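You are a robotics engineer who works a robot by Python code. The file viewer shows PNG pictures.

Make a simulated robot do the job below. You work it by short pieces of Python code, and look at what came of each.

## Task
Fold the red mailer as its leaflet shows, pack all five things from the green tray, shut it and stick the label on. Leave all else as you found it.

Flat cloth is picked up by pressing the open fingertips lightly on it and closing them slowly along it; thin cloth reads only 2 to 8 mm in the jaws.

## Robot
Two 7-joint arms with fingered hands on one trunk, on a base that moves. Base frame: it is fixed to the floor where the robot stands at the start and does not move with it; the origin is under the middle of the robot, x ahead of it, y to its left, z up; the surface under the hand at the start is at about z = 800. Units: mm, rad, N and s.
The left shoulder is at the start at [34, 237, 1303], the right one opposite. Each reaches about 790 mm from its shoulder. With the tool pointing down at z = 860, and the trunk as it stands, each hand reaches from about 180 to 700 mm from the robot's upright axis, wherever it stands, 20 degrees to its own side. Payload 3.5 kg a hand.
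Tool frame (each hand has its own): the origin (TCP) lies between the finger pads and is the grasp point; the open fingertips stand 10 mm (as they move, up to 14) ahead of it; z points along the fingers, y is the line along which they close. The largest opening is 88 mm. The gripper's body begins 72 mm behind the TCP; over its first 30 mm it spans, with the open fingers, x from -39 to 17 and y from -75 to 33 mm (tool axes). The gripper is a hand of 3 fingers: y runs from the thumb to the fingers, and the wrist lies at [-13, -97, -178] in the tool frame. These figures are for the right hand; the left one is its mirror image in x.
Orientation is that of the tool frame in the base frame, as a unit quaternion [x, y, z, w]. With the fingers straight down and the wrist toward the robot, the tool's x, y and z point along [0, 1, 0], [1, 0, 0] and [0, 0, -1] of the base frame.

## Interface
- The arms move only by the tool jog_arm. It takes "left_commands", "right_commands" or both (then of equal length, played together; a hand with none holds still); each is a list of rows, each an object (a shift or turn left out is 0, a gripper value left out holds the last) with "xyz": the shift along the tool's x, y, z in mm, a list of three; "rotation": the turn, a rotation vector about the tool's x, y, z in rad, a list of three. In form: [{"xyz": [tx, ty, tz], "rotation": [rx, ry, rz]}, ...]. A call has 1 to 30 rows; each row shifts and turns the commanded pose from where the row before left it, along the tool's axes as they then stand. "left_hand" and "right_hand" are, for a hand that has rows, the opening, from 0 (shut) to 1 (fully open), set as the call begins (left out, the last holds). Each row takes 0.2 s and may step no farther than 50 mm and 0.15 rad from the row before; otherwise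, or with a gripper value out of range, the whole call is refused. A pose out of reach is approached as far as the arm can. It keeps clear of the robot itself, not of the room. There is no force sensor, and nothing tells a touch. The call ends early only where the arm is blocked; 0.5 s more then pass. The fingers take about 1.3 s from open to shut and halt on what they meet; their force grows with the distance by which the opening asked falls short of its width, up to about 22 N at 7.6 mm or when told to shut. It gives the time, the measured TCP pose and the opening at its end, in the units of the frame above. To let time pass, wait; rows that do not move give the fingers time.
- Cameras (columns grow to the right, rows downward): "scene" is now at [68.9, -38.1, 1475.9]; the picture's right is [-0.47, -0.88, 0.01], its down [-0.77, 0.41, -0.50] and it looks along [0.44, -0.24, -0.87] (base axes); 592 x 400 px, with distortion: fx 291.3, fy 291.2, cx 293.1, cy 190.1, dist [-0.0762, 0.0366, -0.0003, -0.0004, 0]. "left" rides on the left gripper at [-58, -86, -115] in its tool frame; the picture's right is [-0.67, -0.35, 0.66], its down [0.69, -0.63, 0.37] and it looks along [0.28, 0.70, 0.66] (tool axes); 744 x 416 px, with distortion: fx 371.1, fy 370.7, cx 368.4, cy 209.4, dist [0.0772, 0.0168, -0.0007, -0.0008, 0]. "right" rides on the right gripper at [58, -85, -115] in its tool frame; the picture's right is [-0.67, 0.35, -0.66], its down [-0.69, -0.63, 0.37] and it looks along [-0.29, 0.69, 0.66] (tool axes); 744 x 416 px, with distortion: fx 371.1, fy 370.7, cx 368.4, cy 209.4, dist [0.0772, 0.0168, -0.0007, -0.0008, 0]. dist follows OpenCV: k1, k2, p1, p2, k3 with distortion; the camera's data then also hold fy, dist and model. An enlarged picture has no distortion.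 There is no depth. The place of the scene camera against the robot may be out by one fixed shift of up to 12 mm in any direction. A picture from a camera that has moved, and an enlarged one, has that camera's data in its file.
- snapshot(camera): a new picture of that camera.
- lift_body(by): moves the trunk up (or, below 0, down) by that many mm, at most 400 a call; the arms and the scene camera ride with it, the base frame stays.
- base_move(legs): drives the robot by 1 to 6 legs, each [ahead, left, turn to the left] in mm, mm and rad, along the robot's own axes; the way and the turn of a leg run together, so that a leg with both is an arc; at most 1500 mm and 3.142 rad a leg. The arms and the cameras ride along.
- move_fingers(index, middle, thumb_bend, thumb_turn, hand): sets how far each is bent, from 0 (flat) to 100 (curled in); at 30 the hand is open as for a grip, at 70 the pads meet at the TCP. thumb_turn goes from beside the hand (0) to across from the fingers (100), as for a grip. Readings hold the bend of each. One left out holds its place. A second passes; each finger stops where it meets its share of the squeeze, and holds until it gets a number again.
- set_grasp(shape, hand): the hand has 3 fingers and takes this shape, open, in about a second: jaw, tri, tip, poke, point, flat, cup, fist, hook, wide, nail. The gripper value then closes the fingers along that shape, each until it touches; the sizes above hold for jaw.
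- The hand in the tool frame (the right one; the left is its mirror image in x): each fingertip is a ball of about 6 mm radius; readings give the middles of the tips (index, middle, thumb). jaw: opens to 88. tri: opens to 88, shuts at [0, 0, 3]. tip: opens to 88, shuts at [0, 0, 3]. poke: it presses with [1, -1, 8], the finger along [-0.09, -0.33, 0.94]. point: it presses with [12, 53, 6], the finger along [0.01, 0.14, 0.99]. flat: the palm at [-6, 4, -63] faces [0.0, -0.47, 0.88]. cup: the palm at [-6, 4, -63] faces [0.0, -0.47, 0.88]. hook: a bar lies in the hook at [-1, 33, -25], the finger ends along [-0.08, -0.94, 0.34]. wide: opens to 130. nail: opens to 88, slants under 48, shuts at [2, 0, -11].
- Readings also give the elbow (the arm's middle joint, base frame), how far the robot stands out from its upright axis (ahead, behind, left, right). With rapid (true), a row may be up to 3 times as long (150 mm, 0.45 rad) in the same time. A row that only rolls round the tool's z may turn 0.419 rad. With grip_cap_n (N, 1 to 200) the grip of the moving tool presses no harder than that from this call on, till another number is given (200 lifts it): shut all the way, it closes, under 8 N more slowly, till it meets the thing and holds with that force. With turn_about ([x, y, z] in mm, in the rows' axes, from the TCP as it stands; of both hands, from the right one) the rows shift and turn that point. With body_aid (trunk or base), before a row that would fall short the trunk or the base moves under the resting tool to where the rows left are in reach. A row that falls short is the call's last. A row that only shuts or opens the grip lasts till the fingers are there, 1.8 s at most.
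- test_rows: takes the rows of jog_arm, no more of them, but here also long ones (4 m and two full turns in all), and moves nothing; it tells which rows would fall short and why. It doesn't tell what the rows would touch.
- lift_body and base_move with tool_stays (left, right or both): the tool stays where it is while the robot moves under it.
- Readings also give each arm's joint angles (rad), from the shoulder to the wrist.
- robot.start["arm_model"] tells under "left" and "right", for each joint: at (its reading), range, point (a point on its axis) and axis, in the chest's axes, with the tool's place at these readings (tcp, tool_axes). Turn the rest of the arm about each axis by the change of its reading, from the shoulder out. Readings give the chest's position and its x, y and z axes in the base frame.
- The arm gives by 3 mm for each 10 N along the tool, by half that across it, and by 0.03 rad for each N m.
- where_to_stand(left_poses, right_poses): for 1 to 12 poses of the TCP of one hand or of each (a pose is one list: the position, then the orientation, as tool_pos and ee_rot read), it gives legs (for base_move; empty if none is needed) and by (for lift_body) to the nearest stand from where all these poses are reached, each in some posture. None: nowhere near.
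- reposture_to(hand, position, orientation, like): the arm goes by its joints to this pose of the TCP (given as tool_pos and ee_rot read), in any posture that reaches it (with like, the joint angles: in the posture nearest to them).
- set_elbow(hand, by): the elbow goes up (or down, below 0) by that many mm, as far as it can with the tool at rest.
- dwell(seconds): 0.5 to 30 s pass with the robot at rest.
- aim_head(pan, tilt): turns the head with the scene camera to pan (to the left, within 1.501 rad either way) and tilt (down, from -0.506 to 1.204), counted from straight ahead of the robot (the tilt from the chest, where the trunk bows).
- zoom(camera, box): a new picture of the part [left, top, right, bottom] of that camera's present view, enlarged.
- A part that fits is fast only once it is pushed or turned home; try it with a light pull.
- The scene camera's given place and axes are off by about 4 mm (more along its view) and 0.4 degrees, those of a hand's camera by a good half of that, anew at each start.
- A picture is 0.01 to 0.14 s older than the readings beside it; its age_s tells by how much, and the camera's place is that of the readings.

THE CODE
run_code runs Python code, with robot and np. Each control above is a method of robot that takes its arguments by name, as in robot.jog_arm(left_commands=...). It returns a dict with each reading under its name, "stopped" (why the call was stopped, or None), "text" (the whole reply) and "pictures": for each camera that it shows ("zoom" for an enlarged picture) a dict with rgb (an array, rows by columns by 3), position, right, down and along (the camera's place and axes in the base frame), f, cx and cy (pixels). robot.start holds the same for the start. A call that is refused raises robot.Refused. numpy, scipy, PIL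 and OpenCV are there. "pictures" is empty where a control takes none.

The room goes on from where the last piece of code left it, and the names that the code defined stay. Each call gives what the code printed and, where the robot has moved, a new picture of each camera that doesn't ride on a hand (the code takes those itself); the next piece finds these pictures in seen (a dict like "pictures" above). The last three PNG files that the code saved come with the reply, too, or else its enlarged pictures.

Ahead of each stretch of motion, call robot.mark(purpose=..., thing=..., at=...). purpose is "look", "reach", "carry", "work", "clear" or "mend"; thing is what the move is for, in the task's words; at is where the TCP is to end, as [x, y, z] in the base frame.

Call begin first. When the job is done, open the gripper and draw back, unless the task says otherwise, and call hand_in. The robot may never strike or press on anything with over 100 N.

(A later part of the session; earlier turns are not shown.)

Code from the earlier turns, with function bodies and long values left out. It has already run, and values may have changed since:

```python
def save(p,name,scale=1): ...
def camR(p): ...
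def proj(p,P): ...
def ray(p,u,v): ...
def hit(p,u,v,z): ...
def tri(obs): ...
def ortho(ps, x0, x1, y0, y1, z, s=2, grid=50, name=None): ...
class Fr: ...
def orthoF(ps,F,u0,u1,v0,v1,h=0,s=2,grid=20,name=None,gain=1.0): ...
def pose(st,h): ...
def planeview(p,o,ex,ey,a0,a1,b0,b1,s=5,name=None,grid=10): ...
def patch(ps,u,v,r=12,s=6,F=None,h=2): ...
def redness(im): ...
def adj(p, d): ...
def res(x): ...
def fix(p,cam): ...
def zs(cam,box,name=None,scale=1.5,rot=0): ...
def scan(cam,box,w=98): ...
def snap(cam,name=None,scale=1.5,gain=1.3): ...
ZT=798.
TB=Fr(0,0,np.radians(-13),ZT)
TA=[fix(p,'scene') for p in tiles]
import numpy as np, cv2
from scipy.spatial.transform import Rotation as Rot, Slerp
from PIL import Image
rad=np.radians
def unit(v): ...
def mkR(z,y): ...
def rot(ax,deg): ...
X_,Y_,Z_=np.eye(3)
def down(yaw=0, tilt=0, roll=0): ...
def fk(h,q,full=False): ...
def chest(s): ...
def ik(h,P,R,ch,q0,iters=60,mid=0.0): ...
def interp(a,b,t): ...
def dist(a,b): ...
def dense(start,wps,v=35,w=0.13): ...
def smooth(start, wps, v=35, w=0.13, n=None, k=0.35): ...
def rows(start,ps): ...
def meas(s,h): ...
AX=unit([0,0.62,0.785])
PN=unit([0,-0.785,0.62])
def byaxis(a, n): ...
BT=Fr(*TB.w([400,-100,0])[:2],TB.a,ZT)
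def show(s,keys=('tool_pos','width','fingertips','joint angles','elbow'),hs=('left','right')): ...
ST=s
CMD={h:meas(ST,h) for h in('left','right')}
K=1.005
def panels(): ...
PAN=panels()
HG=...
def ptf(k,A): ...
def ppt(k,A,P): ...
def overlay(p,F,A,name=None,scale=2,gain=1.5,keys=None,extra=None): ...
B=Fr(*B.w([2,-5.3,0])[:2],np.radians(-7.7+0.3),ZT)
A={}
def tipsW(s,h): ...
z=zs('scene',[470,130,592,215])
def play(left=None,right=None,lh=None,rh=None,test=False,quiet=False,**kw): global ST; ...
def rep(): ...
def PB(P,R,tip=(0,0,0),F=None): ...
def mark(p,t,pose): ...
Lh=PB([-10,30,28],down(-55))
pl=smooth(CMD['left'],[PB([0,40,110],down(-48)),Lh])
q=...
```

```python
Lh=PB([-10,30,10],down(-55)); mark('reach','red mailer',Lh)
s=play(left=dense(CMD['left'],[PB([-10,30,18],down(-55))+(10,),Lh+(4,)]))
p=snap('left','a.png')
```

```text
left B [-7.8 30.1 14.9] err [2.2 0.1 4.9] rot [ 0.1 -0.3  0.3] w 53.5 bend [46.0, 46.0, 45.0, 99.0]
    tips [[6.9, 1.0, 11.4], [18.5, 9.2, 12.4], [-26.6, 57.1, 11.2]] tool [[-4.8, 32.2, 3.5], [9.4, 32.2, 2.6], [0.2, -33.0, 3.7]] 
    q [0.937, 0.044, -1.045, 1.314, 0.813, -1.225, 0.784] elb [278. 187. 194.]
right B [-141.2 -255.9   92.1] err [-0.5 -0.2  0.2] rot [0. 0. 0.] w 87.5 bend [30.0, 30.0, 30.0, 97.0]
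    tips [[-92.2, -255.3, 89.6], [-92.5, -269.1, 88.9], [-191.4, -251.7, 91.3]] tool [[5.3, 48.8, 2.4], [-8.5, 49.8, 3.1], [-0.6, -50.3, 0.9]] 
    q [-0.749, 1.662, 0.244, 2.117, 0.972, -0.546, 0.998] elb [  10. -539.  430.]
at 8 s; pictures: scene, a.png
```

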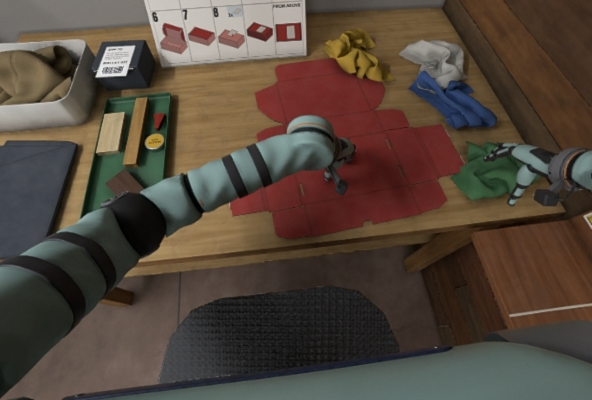

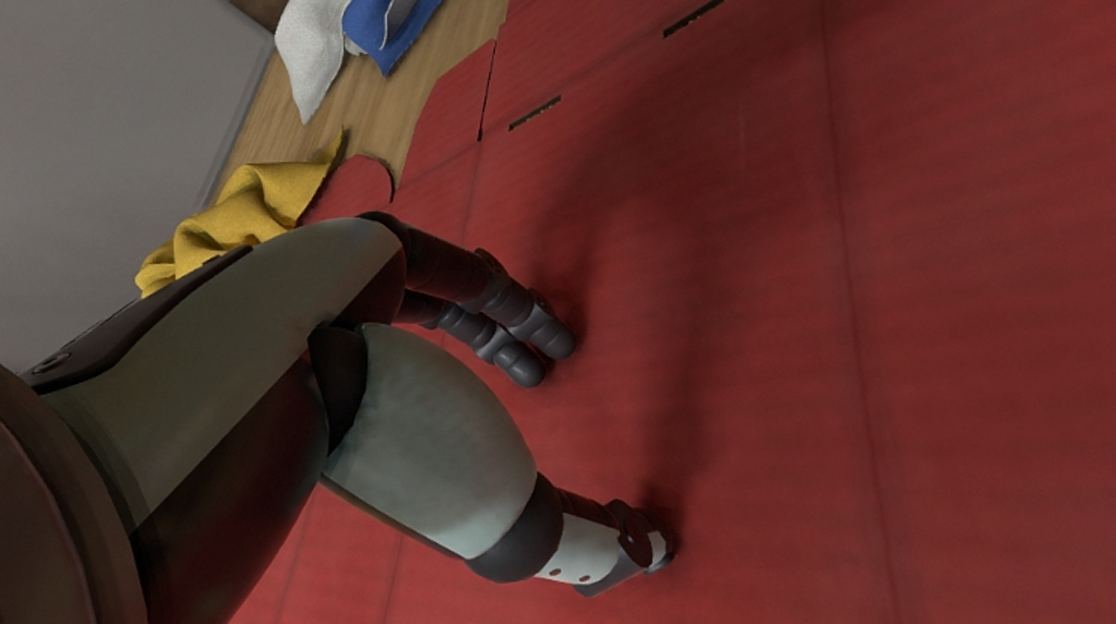

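```python
def BH(head,slope,sup=180,h='right'):
    # hand axis heads 'head' deg, dips 'slope' deg; sup: 0 palm down, 90 thumb side up, 180 palm up
    a=np.array([np.cos(rad(head))*np.cos(rad(slope)),np.sin(rad(head))*np.cos(rad(slope)),-np.sin(rad(slope))])
    R=byaxis(a,[0,0,-1]); return rot(a,sup if h=='right' else -sup)@R
def mir(h,P): P=np.array(P,float); P[...,0]*=(1 if h=='right' else -1); return P
def spheres(h,tips):
    W=np.array([-13,-97,-178.]); S=[(W,52,'wrist'),(W+30*AX,40,'neck')]
    for a in np.linspace(0,2*np.pi,10,endpoint=False):
        for d in(62,76): S.append((W+d*AX+26*(np.cos(a)*X_+np.sin(a)*PN),11,'flange'))
    for d in(95,112,130,147):
        for x in(-14,2,19): S.append((W+d*AX+x*X_-2*PN,12,'palm'))
    for c in([62,-94,-124],): S.append((np.array(c,float),22,'cam'))
    S.append((np.array([38,-75,-126.]),13,'cam'))
    S=[(mir(h,p),r,n) for p,r,n in S]
    T=np.array(tips,float)
    for i,(m,L1,L2,nm) in enumerate((([9,27,-59],38,35,'index'),([-13,27,-63],40,37,'middle'),([8,-24,-76],48,42,'thumb'))):
        m=mir(h,m); t=T[i]; d=np.linalg.norm(t-m); e=(t-m)/d
        o=np.cross(e,X_)*(1 if i<2 else -1); o=unit(o)
        x=min((L1**2-L2**2+d*d)/(2*d),L1); y=np.sqrt(max(L1**2-x*x,0))*(0.6 if i<2 else 0.3); k=m+x*e+y*o
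        for f in(0,.33,.66): S.append((m+(k-m)*f,8.5 if i<2 else (13+3*np.sin(f*4)),nm+'1'))
        for f in(0,.25,.5,.75): S.append((k+(t-k)*f,7.5 if i<2 else 10-3*f,nm+'2'))
        S.append((t+unit(t-k)*2.5,6.2,nm+'T'))
    return S
def worldS(h,pose,tips): return [(pose[0]+pose[1]@p,r,n) for p,r,n in spheres(h,tips)]
def drawS(im,p,S,scale):
    for P,r,n in S:
        uv=(proj(p,P)[0]+0.5)*scale-0.5
        if np.abs(uv).max()<5000: cv2.circle(im,tuple(uv.astype(int)),int(scale*p['f']*r/((P-p['position'])@camR(p)[2])),(0,255,0),1)
def segd(P,a,b):
    t=np.clip(((P-a)@(b-a))/((b-a)@(b-a)),0,1); return np.linalg.norm(P-(a+t[:,None]*(b-a)),axis=1)
def pand(Pl,k,A):
    R,t=ptf(k,A); Q=(Pl-t)@R; poly=PAN[k][:,:2]
    ins=np.array([cv2.pointPolygonTest(poly.astype(np.float32),(float(q[0]),float(q[1])),True) for q in Q])
    return np.hypot(np.maximum(-ins,0),Q[:,2])-1
def clear(S,F,A,n=4,skip=(),table=True):
    Pl=F.l(np.array([s[0] for s in S])); r=np.array([s[1] for s in S]); out={}
    for k in PAN:
        d=pand(Pl,k,A)-r
        for i,s in enumerate(S):
            if s[2] in skip: continue
            key=(k,s[2]); out[key]=min(out.get(key,1e9),d[i])
    if table:
        T=TB.l(np.array([s[0] for s in S]))
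        d=np.hypot(np.maximum(281-T[:,0],0),np.maximum(T[:,2],0))-r
        for i,s in enumerate(S):
            if s[2] in skip: continue
            key=('table',s[2]); out[key]=min(out.get(key,1e9),d[i])
    return [(k[0]+':'+k[1],int(round(v))) for k,v in sorted(out.items(),key=lambda x:x[1])[:n]]
def clearHH(S1,S2):
    P1=np.array([s[0] for s in S1]);P2=np.array([s[0] for s in S2]); d=np.linalg.norm(P1[:,None]-P2[None],axis=2)-np.array([s[1] for s in S1])[:,None]-np.array([s[1] for s in S2])[None]
    i,j=np.unravel_index(d.argmin(),d.shape); return S1[i][2],S2[j][2],int(d[i,j])
z=zs('scene',[470,120,592,215]); im=overlay(z,B,A,None,2); drawS(im,z,worldS('right',meas(ST,'right'),ST['right_fingertips']),2); Image.fromarray(im).save('a.png')
IT=np.array([5.3,48.8,2.4]); FT=np.array([-1.6,49.3,2.7])
Rpre=PB([-178,-105,-2],BH(55,32),FT,BT)
Rm1=PB([-110,-240,90],BH(25,42,60),FT,BT); Rm2=PB([-160,-170,50],BH(45,35,125),FT,BT)
pr=smooth(CMD['right'],[Rm1,Rm2,Rpre]); print(len(pr))
play(right=pr,test=True)
q=np.array(ST['right_joint angles'])
for p_ in pr[::3]+[pr[-1]]:
    q,e,r,pts=ik('right',*p_,chest(ST),q); print(q.round(2),round(e,1),TB.l(pts[3]).round(0),TB.l(pts[5]).round(0),clear(worldS('right',p_,ST['right_fingertips']),BT,{},2))
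```

```text
22
every row is in reach
right fingertips at the last pose, as now bent (base frame): [[173.0, -254.0, 798.0], [165.0, -243.0, 797.0], [161.0, -258.0, 896.0]]
[-0.77  1.64  0.26  2.13  1.   -0.52  1.01] 0.0 [   2. -538.  425.] [ 233. -466.  269.] [('table:middleT', 80), ('table:indexT', 82)]
[-0.91  1.44  0.35  2.28  1.08 -0.46  1.09] 0.0 [ -54. -530.  400.] [ 182. -445.  259.] [('table:middleT', 79), ('inR:middleT', 80)]
[-0.97  1.29  0.28  2.37  1.14 -0.36  1.15] 0.0 [ -96. -515.  380.] [ 137. -424.  238.] [('table:middleT', 73), ('inR:middleT', 79)]
[-0.98  1.34  0.15  2.37  1.34 -0.19  1.18] 0.0 [ -88. -519.  387.] [ 120. -416.  217.] [('table:middleT', 60), ('earFR:middleT', 60)]
[-0.83  1.63 -0.24  2.35  1.27  0.25  1.41] 0.0 [ -14. -537.  418.] [ 106. -408.  191.] [('earFR:middleT', 44), ('earFR:middle2', 48)]
[-0.55  1.59 -0.58  2.33  1.14  0.3   1.8 ] 0.0 [  -5. -539.  389.] [  99. -393.  165.] [('earFR:middleT', 30), ('earFR:middle2', 33)]
[-0.36  1.51 -0.8   2.3   1.12  0.27  2.15] 0.0 [   2. -538.  357.] [ 100. -375.  142.] [('front:indexT', 16), ('earFR:indexT', 16)]
[-0.22  1.44 -0.96  2.27  1.11  0.28  2.41] 0.0 [  11. -535.  332.] [ 101. -359.  124.] [('front:indexT', 14), ('front:index2', 18)]
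[-0.22  1.44 -0.96  2.27  1.11  0.28  2.41] 0.0 [  11. -535.  332.] [ 101. -359.  124.] [('front:indexT', 14), ('front:index2', 18)]
at 8 s; pictures: scene, a.png
```

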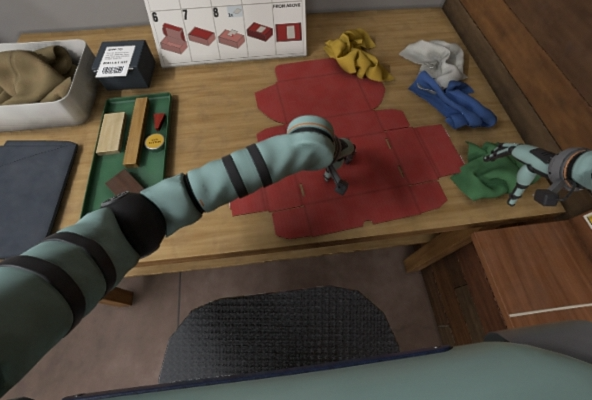

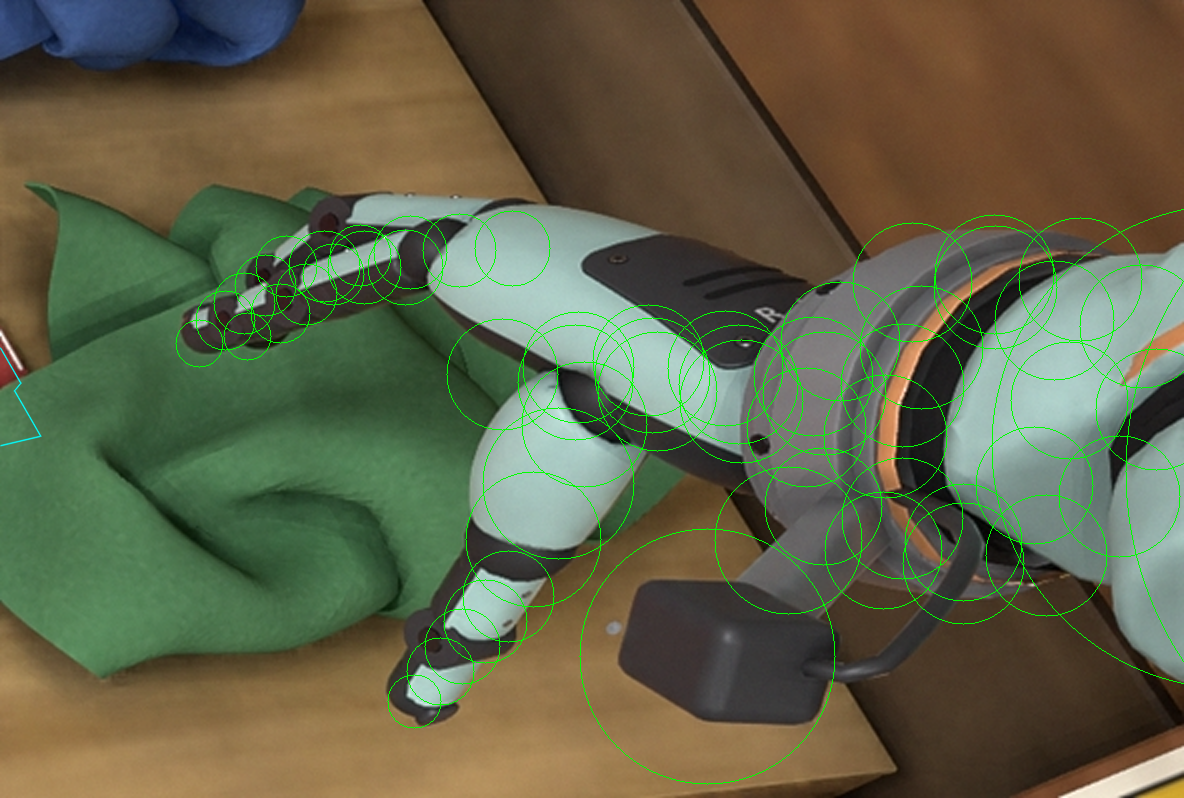

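```python
Rpre=PB([-182,-105,0],BH(55,32),FT,BT)
pr=smooth(CMD['right'],[Rm1,Rm2,Rpre])
Lh=PB([-10,30,12],down(-55),F=BT)
l0=PB([-10,30,12],down(-55))
pl=[l0]+smooth(l0,[Lh],n=14)
mark('work','red mailer',Lh)
s=play(left=pl,right=pr)
Bold=B; B=BT
z=zs('scene',[160,60,460,270]); overlay(z,B,A,'a.png',2.5,extra=tipsW(ST,'right'))
p=snap('right','b.png')
rep()
```

```text
left B [-51.1 124.9  13.8] err [0.9 1.2 1.8] rot [ 0.  -0.5 -0.1] w 52.4 bend [46.0, 46.0, 47.0, 99.0]
    tips [[-39.4, 94.2, 11.0], [-27.1, 100.9, 10.8], [-67.0, 153.7, 12.1]] tool [[-4.8, 32.5, 2.9], [9.2, 32.7, 3.2], [0.3, -32.9, 1.6]] 
    q [0.78, 0.354, -1.075, 1.775, 0.88, -1.304, 0.771] elb [252. 290. 175.]
right B [-241.9   -0.3   49.9] err [-1.5  0.7  1.2] rot [-0. -0. -0.] w 87.5 bend [30.0, 30.0, 30.0, 97.0]
    tips [[-232.8, 2.1, 1.7], [-242.8, 11.7, 0.7], [-245.4, -3.4, 100.0]] tool [[5.3, 48.8, 2.4], [-8.5, 49.8, 3.1], [-0.6, -50.3, 0.9]] 
    q [-0.284, 1.449, -0.909, 2.299, 1.145, 0.272, 2.363] elb [   6. -534.  336.]
left B [-9.2 31.2 13.8] err [0.8 1.2 1.8] rot [ 0.1 -0.5 -0.1] w 52.4 bend [46.0, 46.0, 47.0, 99.0]
    tips [[5.5, 1.8, 11.0], [17.1, 9.7, 10.8], [-27.8, 58.4, 12.1]] tool [[-4.8, 32.5, 2.9], [9.2, 32.7, 3.2], [0.3, -32.9, 1.6]] 
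    q [0.78, 0.354, -1.075, 1.775, 0.88, -1.304, 0.771] elb [252. 290. 175.]
right B [-186.9 -112.    49.9] err [-1.5  0.6  1.2] rot [-0. -0. -0.] w 87.5 bend [30.0, 30.0, 30.0, 97.0]
    tips [[-178.0, -108.7, 1.7], [-188.9, -100.1, 0.7], [-190.0, -115.4, 100.0]] tool [[5.3, 48.8, 2.4], [-8.5, 49.8, 3.1], [-0.6, -50.3, 0.9]] 
    q [-0.284, 1.449, -0.909, 2.299, 1.145, 0.272, 2.363] elb [   6. -534.  336.]
at 14 s; pictures: scene, a.png, b.png
```

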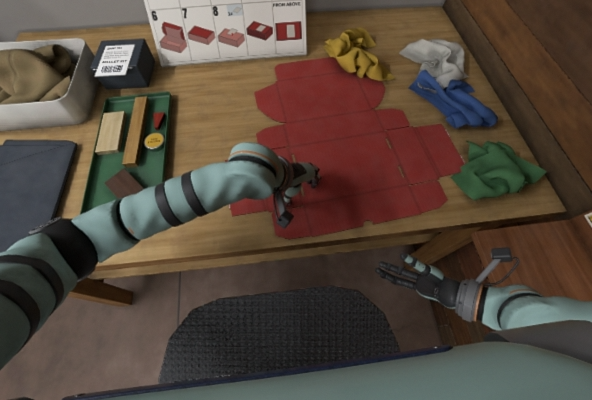

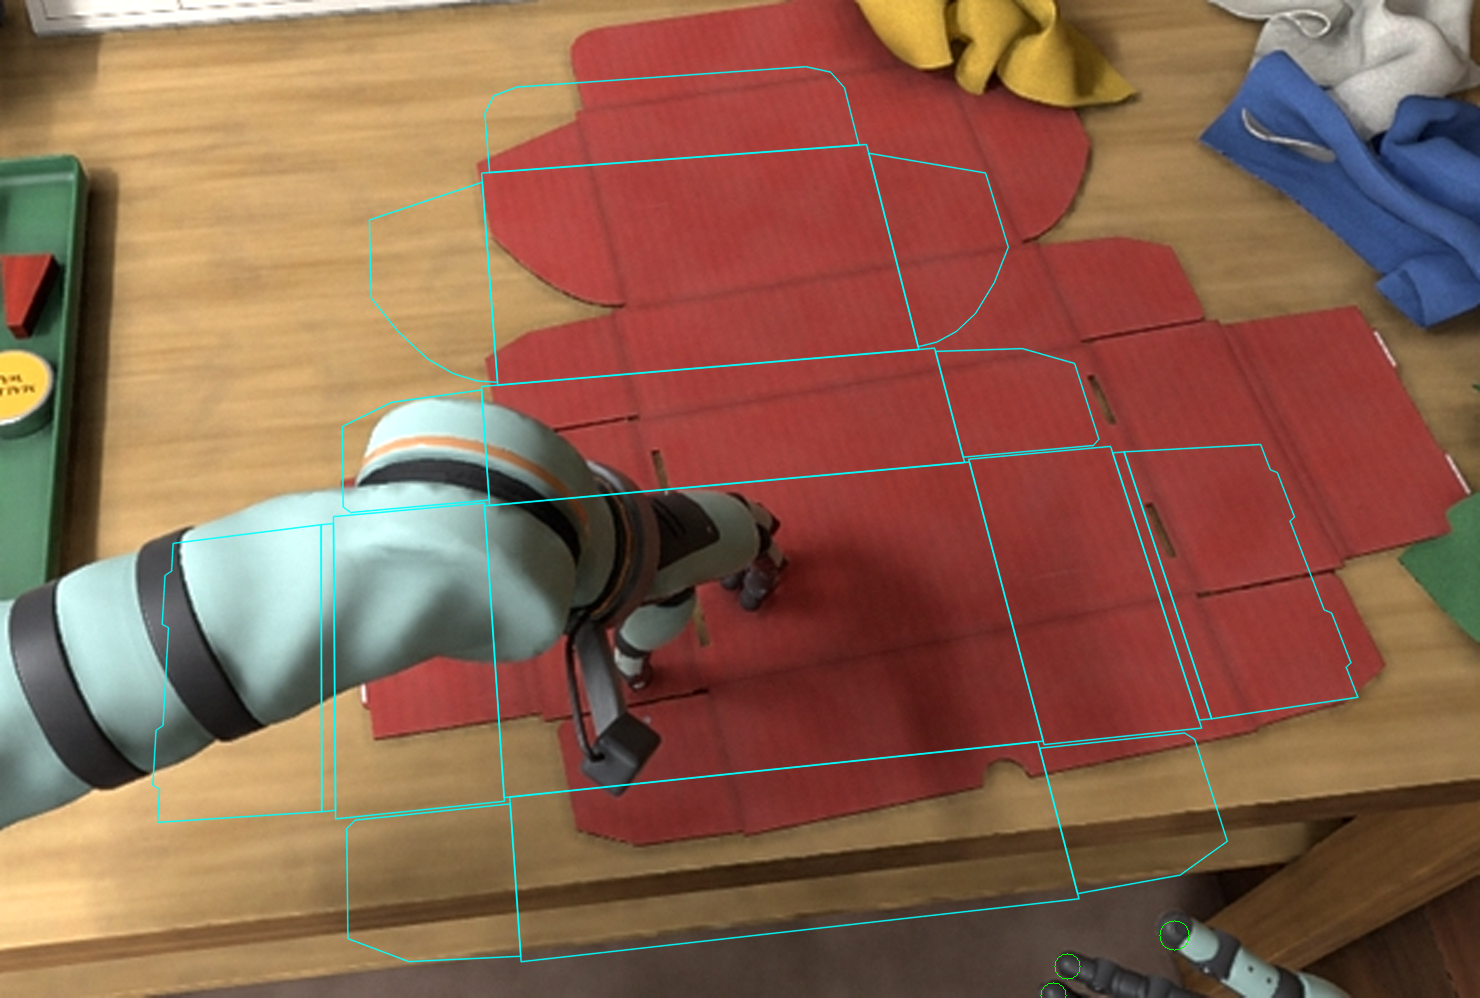

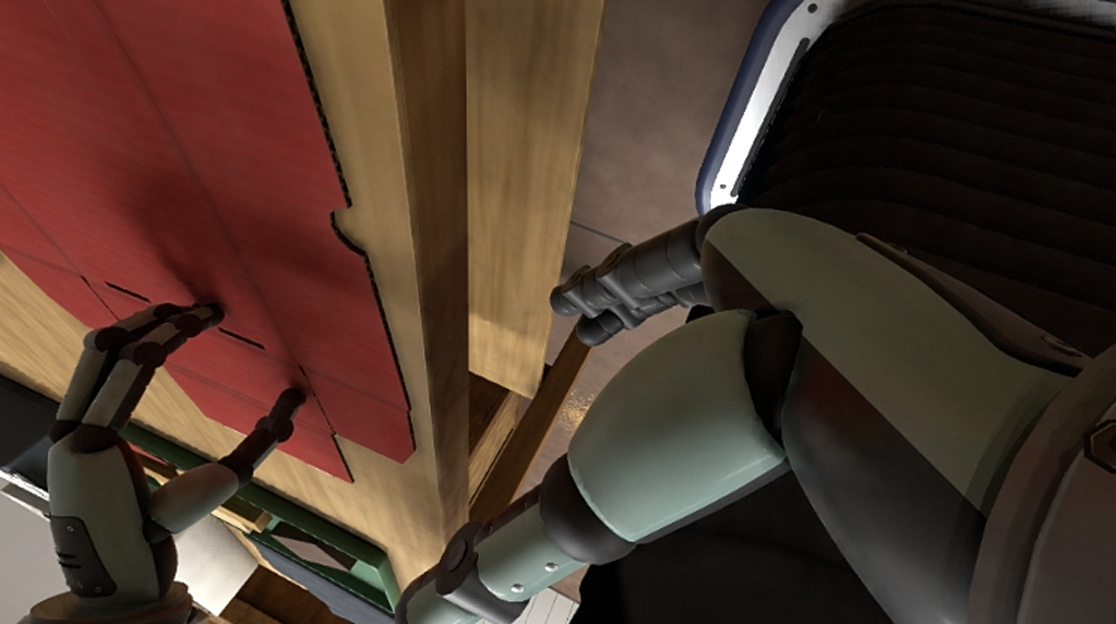

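```python
B=Bold
z=zs('right',[85,185,165,235],'a.png',2,rot=-70)
z=zs('right',[150,245,220,310],'b.png',2,rot=-70)
z=zs('scene',[365,245,440,295],'c.png',2)
for n in 'abc':
    im=np.asarray(Image.open(n+'.png')).astype(float); Image.fromarray(np.clip(255*(im/255)**0.6,0,255).astype(np.uint8)).save(n+'.png')
```

```text
at 14 s; pictures: a.png, b.png, c.png
```

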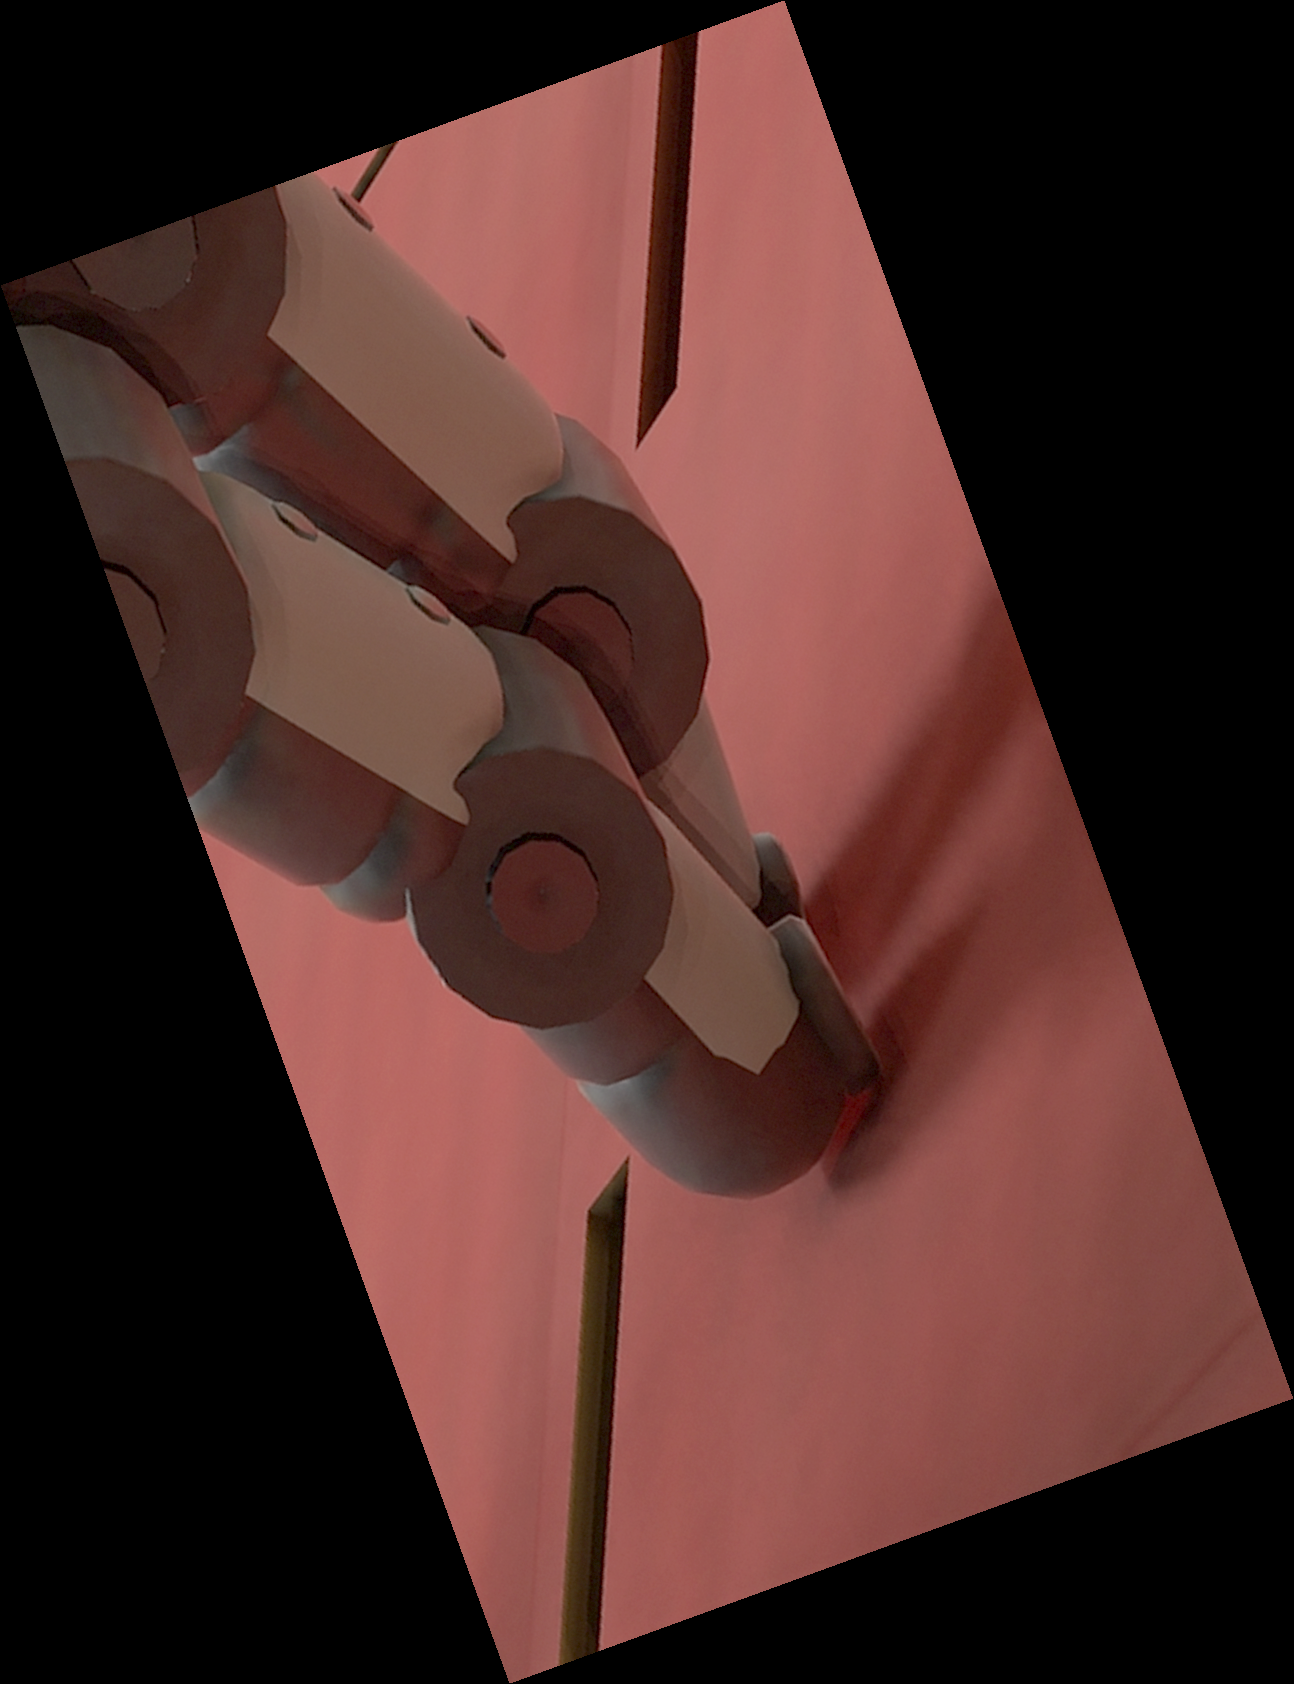

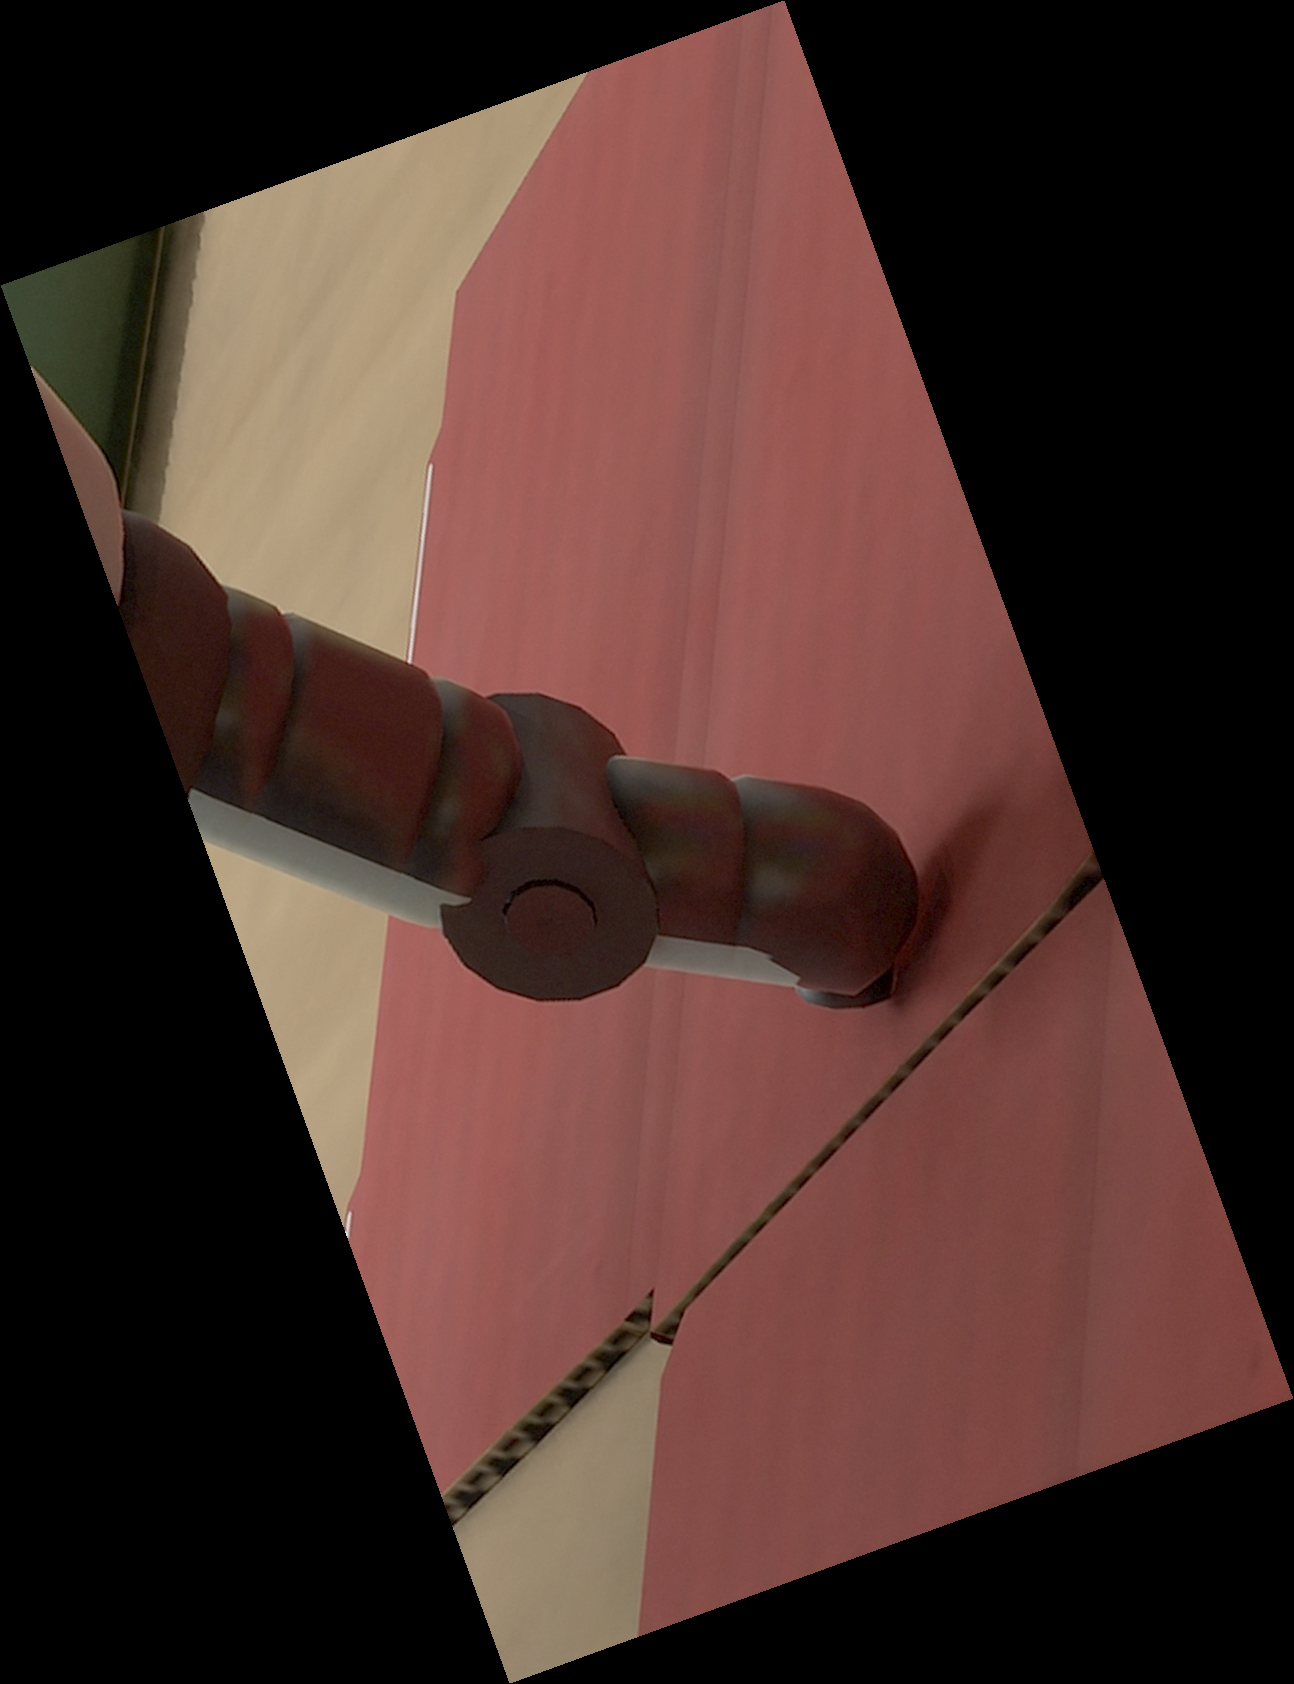

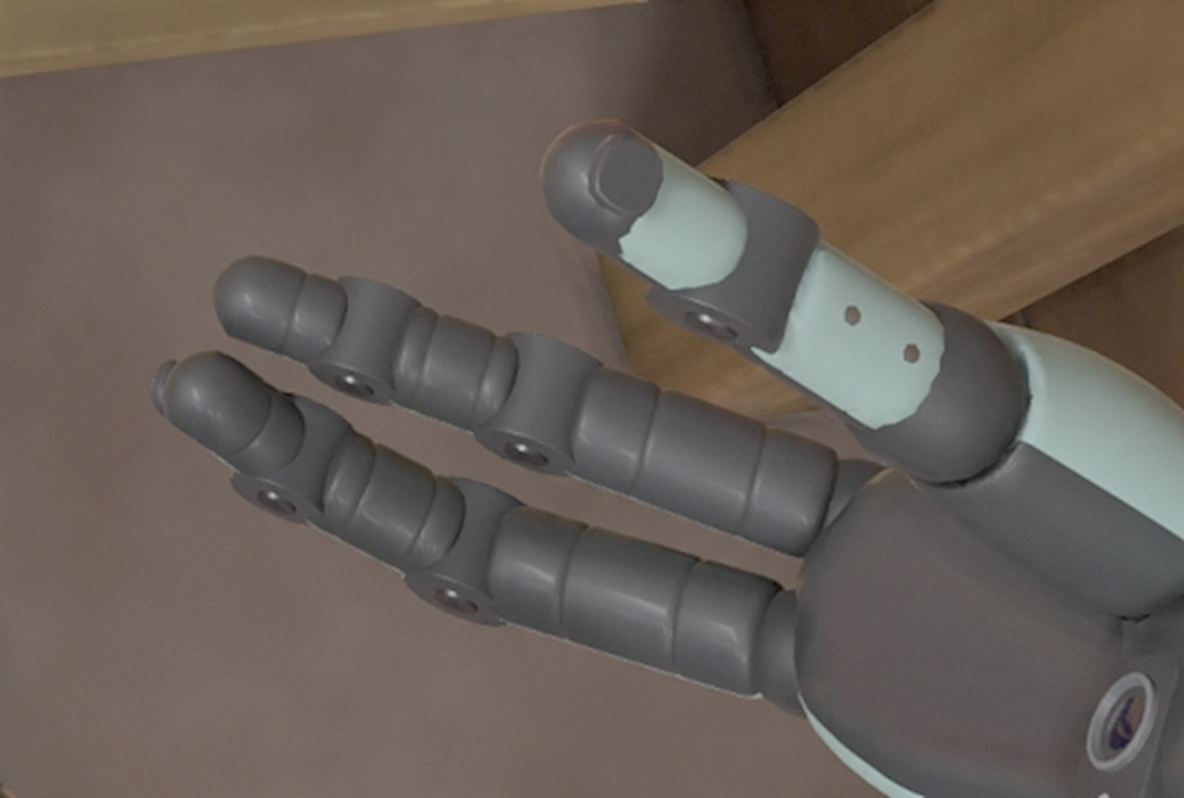

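```python
def gam(names,g=0.65):
    for n in names:
        im=np.asarray(Image.open(n+'.png')).astype(float); Image.fromarray(np.clip(255*(im/255)**g,0,255).astype(np.uint8)).save(n+'.png')
Lh=PB([0,35,24],down(-80)); mark('mend','red mailer',Lh)
up=(CMD['left'][0]+[0,0,16],CMD['left'][1])
s=play(left=smooth(CMD['left'],[up,Lh]),lh=1.0,quiet=True)
ST=robot.set_grasp(shape='wide',hand='left'); rep()
```

```text
left B [ 0.  35.4 25.2] err [0.  0.4 1.2] rot [ 0.3 -0.4  0.3] w 129.1 bend [14.0, 16.0, 0.0, 100.0]
    tips [[7.2, -33.0, 35.7], [21.2, -32.2, 35.4], [-12.3, 104.4, 37.5]] tool [[-5.0, 68.6, -10.8], [8.9, 70.3, -10.4], [0.3, -70.1, -12.0]] 
    q [1.063, 0.117, -1.073, 1.218, 1.267, -1.079, 0.14] elb [305. 199. 227.]
right B [-242.    -0.3   50.3] err [-1.6  0.7  1.6] rot [ 0.1 -0.1  0. ] w 87.5 bend [30.0, 30.0, 30.0, 97.0]
    tips [[-232.9, 2.1, 2.1], [-242.8, 11.7, 1.2], [-245.5, -3.5, 100.4]] tool [[5.3, 48.8, 2.4], [-8.5, 49.8, 3.1], [-0.6, -50.3, 0.9]] 
    q [-0.29, 1.45, -0.906, 2.302, 1.148, 0.271, 2.356] elb [   1. -535.  336.]
at 16 s; pictures: scene
```

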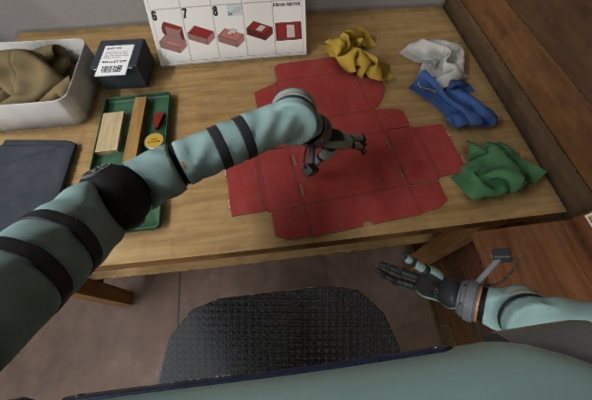

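```python
RH=down(-80,0.8)
l0=PB([0,35,-5.5],RH); mark('reach','red mailer',l0)
s=play(left=dense(CMD['left'],[PB([0,35,4],RH)+(12,),l0+(5,)]))
l1=PB([0,35,-5.5],RH,F=BT); mid=interp(l0,l1,0.33)
mark('work','red mailer',l1)
s=play(left=smooth(l0,[mid],n=4))
```

```text
left B [ 0.1 36.1 -2. ] err [0.1 1.1 3.5] rot [ 0.2 -0.1  0.3] w 130.0 bend [13.0, 15.0, 0.0, 100.0]
    tips [[7.5, -33.5, 10.5], [21.7, -31.6, 10.9], [-11.6, 105.5, 10.7]] tool [[-5.1, 70.0, -11.8], [9.2, 70.6, -12.2], [0.8, -70.2, -13.4]] 
    q [1.023, 0.091, -1.08, 1.141, 1.25, -0.997, 0.049] elb [294. 196. 217.]
right B [-242.3    0.1   50.4] err [-1.8  1.2  1.7] rot [-0.  -0.   0.1] w 87.5 bend [30.0, 30.0, 30.0, 97.0]
    tips [[-233.2, 2.6, 2.2], [-243.1, 12.1, 1.2], [-245.7, -3.0, 100.5]] tool [[5.3, 48.8, 2.4], [-8.5, 49.8, 3.1], [-0.6, -50.3, 0.9]] 
    q [-0.288, 1.449, -0.908, 2.3, 1.147, 0.271, 2.36] elb [   3. -538.  332.]
left B [-13.4  65.   -2.1] err [ 0.3 -0.6  3.4] rot [ 0.  -0.2  0.2] w 130.0 bend [13.0, 15.0, 0.0, 100.0]
    tips [[-8.4, -4.8, 10.7], [5.9, -4.7, 9.9], [-22.8, 134.8, 10.3]] tool [[-5.1, 70.0, -11.8], [9.1, 72.0, -11.0], [0.8, -70.2, -13.4]] 
    q [0.969, 0.197, -1.093, 1.314, 1.25, -1.033, 0.075] elb [292. 231. 204.]
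right B [-242.4   -0.6   50.2] err [-1.9  0.4  1.5] rot [-0.  -0.   0.1] w 87.5 bend [30.0, 30.0, 30.0, 97.0]
    tips [[-233.3, 1.8, 2.0], [-243.2, 11.4, 1.0], [-245.9, -3.7, 100.3]] tool [[5.3, 48.8, 2.4], [-8.5, 49.8, 3.1], [-0.6, -50.3, 0.9]] 
    q [-0.288, 1.449, -0.906, 2.3, 1.148, 0.271, 2.358] elb [   3. -538.  332.]
at 19 s; pictures: scene
```

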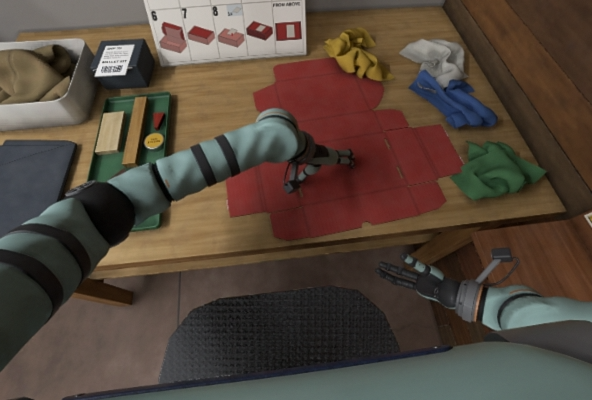

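```python
z=zs('scene',[215,50,490,250]); overlay(z,B,A,'a.png',2.5)
T1=scan('scene',[320,25,550,210])
o1=orthoF(T1,B,-170,450,-460,-40,h=2,s=1.5,grid=0,gain=1.5); o0=orthoF(TA,B,-170,450,-460,-40,h=2,s=1.5,grid=0,gain=1.5)
Image.fromarray(np.hstack([o0,o1])).save('b.png')
```

```text
at 19 s; pictures: a.png, b.png
```

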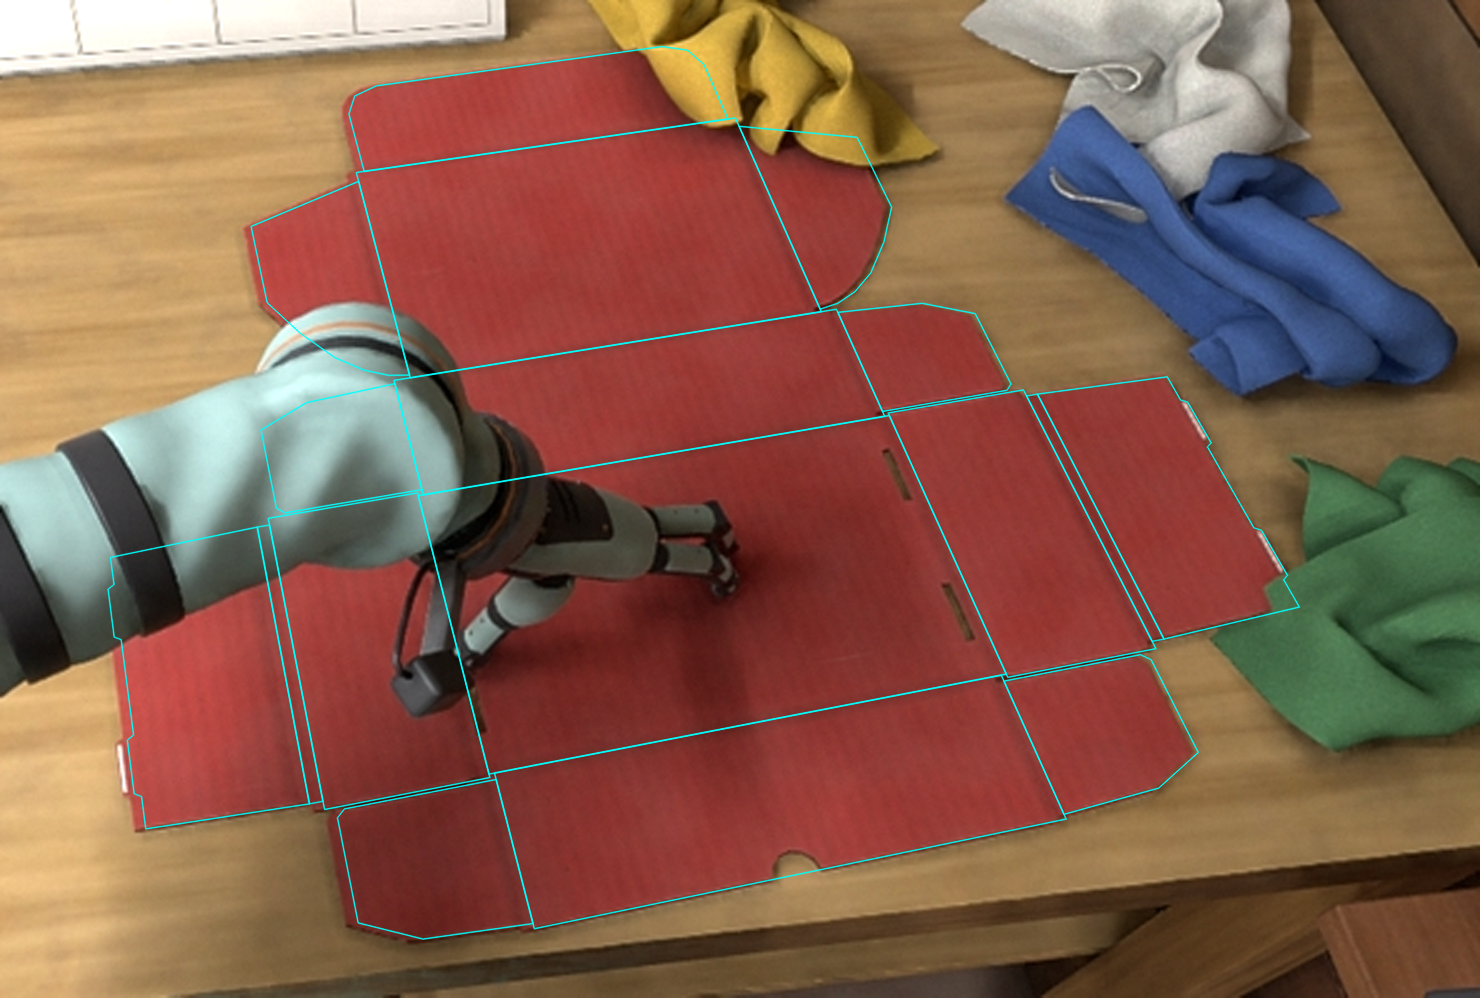

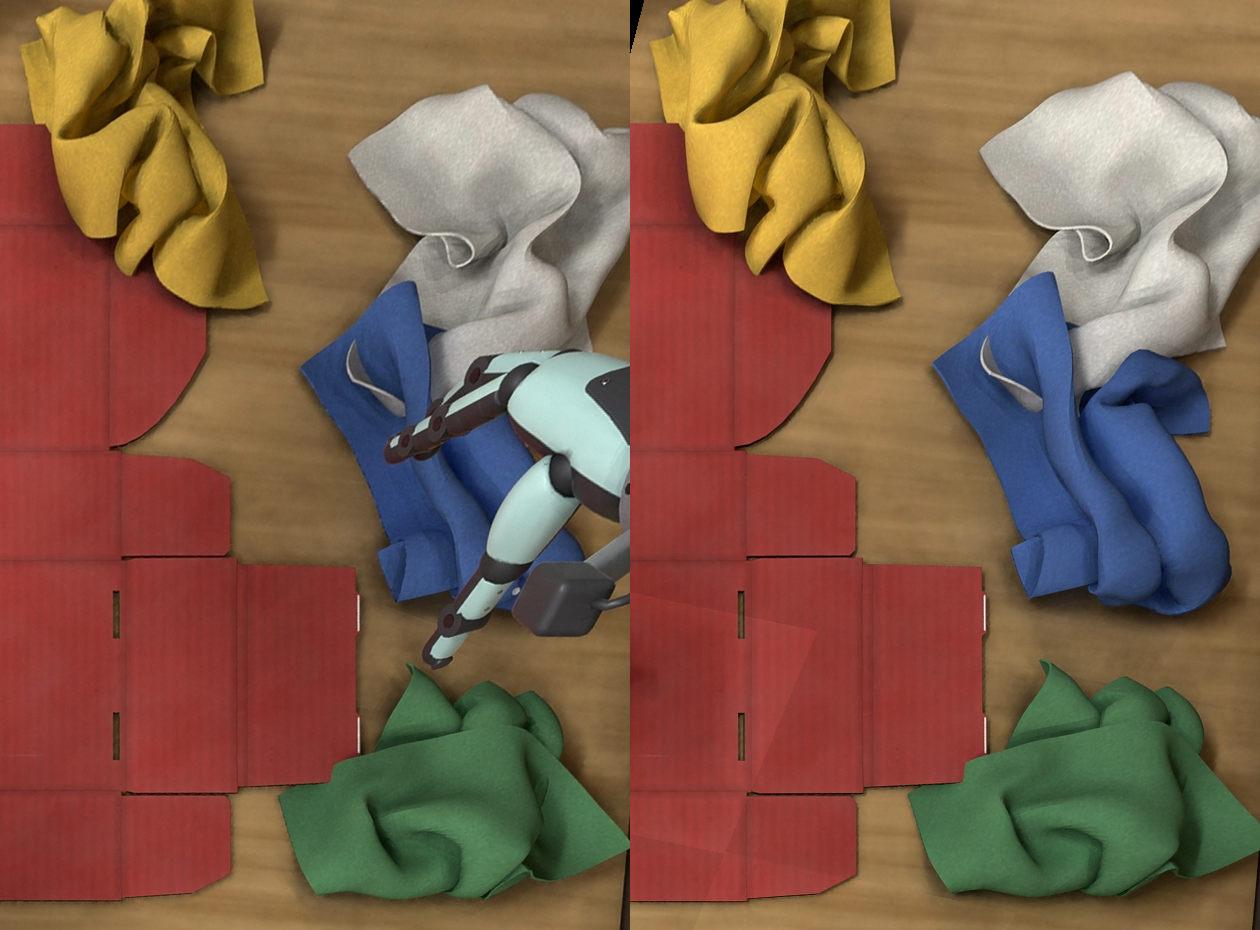

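```python
def zat(cam,P,r,name=None,scale=2,g=0.65,up=True):
    p=snap(cam); P=np.asarray(P,float); uv=proj(p,P)[0]; d=(P-p['position'])@camR(p)[2]; k=p['f']*r/d
    H,W=p['rgb'].shape[:2]; w=k*W/H
    x0=int(np.clip(uv[0]-w,0,max(W-2*w,0))); y0=int(np.clip(uv[1]-k,0,max(H-2*k,0)))
    z=zs(cam,[x0,y0,int(min(W,x0+2*w)),int(min(H,y0+2*k))])
    if name:
        im=Image.fromarray(np.clip(255*(np.asarray(z['rgb'])/255.)**g,0,255).astype(np.uint8)); im=im.resize((int(im.width*scale),int(im.height*scale)),Image.LANCZOS)
        if up and cam!='scene':
            a,b=proj(z,[P,P+[0,0,5]]); d=b-a; im=im.rotate(np.degrees(np.arctan2(d[0],-d[1])),expand=True,resample=Image.BICUBIC)
        im.save(name)
    return z
t=tipsW(ST,'left')
zat('right',t[0]+[0,0,15],45,'a.png',1.2); zat('right',t[2]+[0,0,10],35,'b.png',1.2); zat('left',t[0],30,'c.png',1.2);
```

```text
at 19 s; pictures: a.png, b.png, c.png
```

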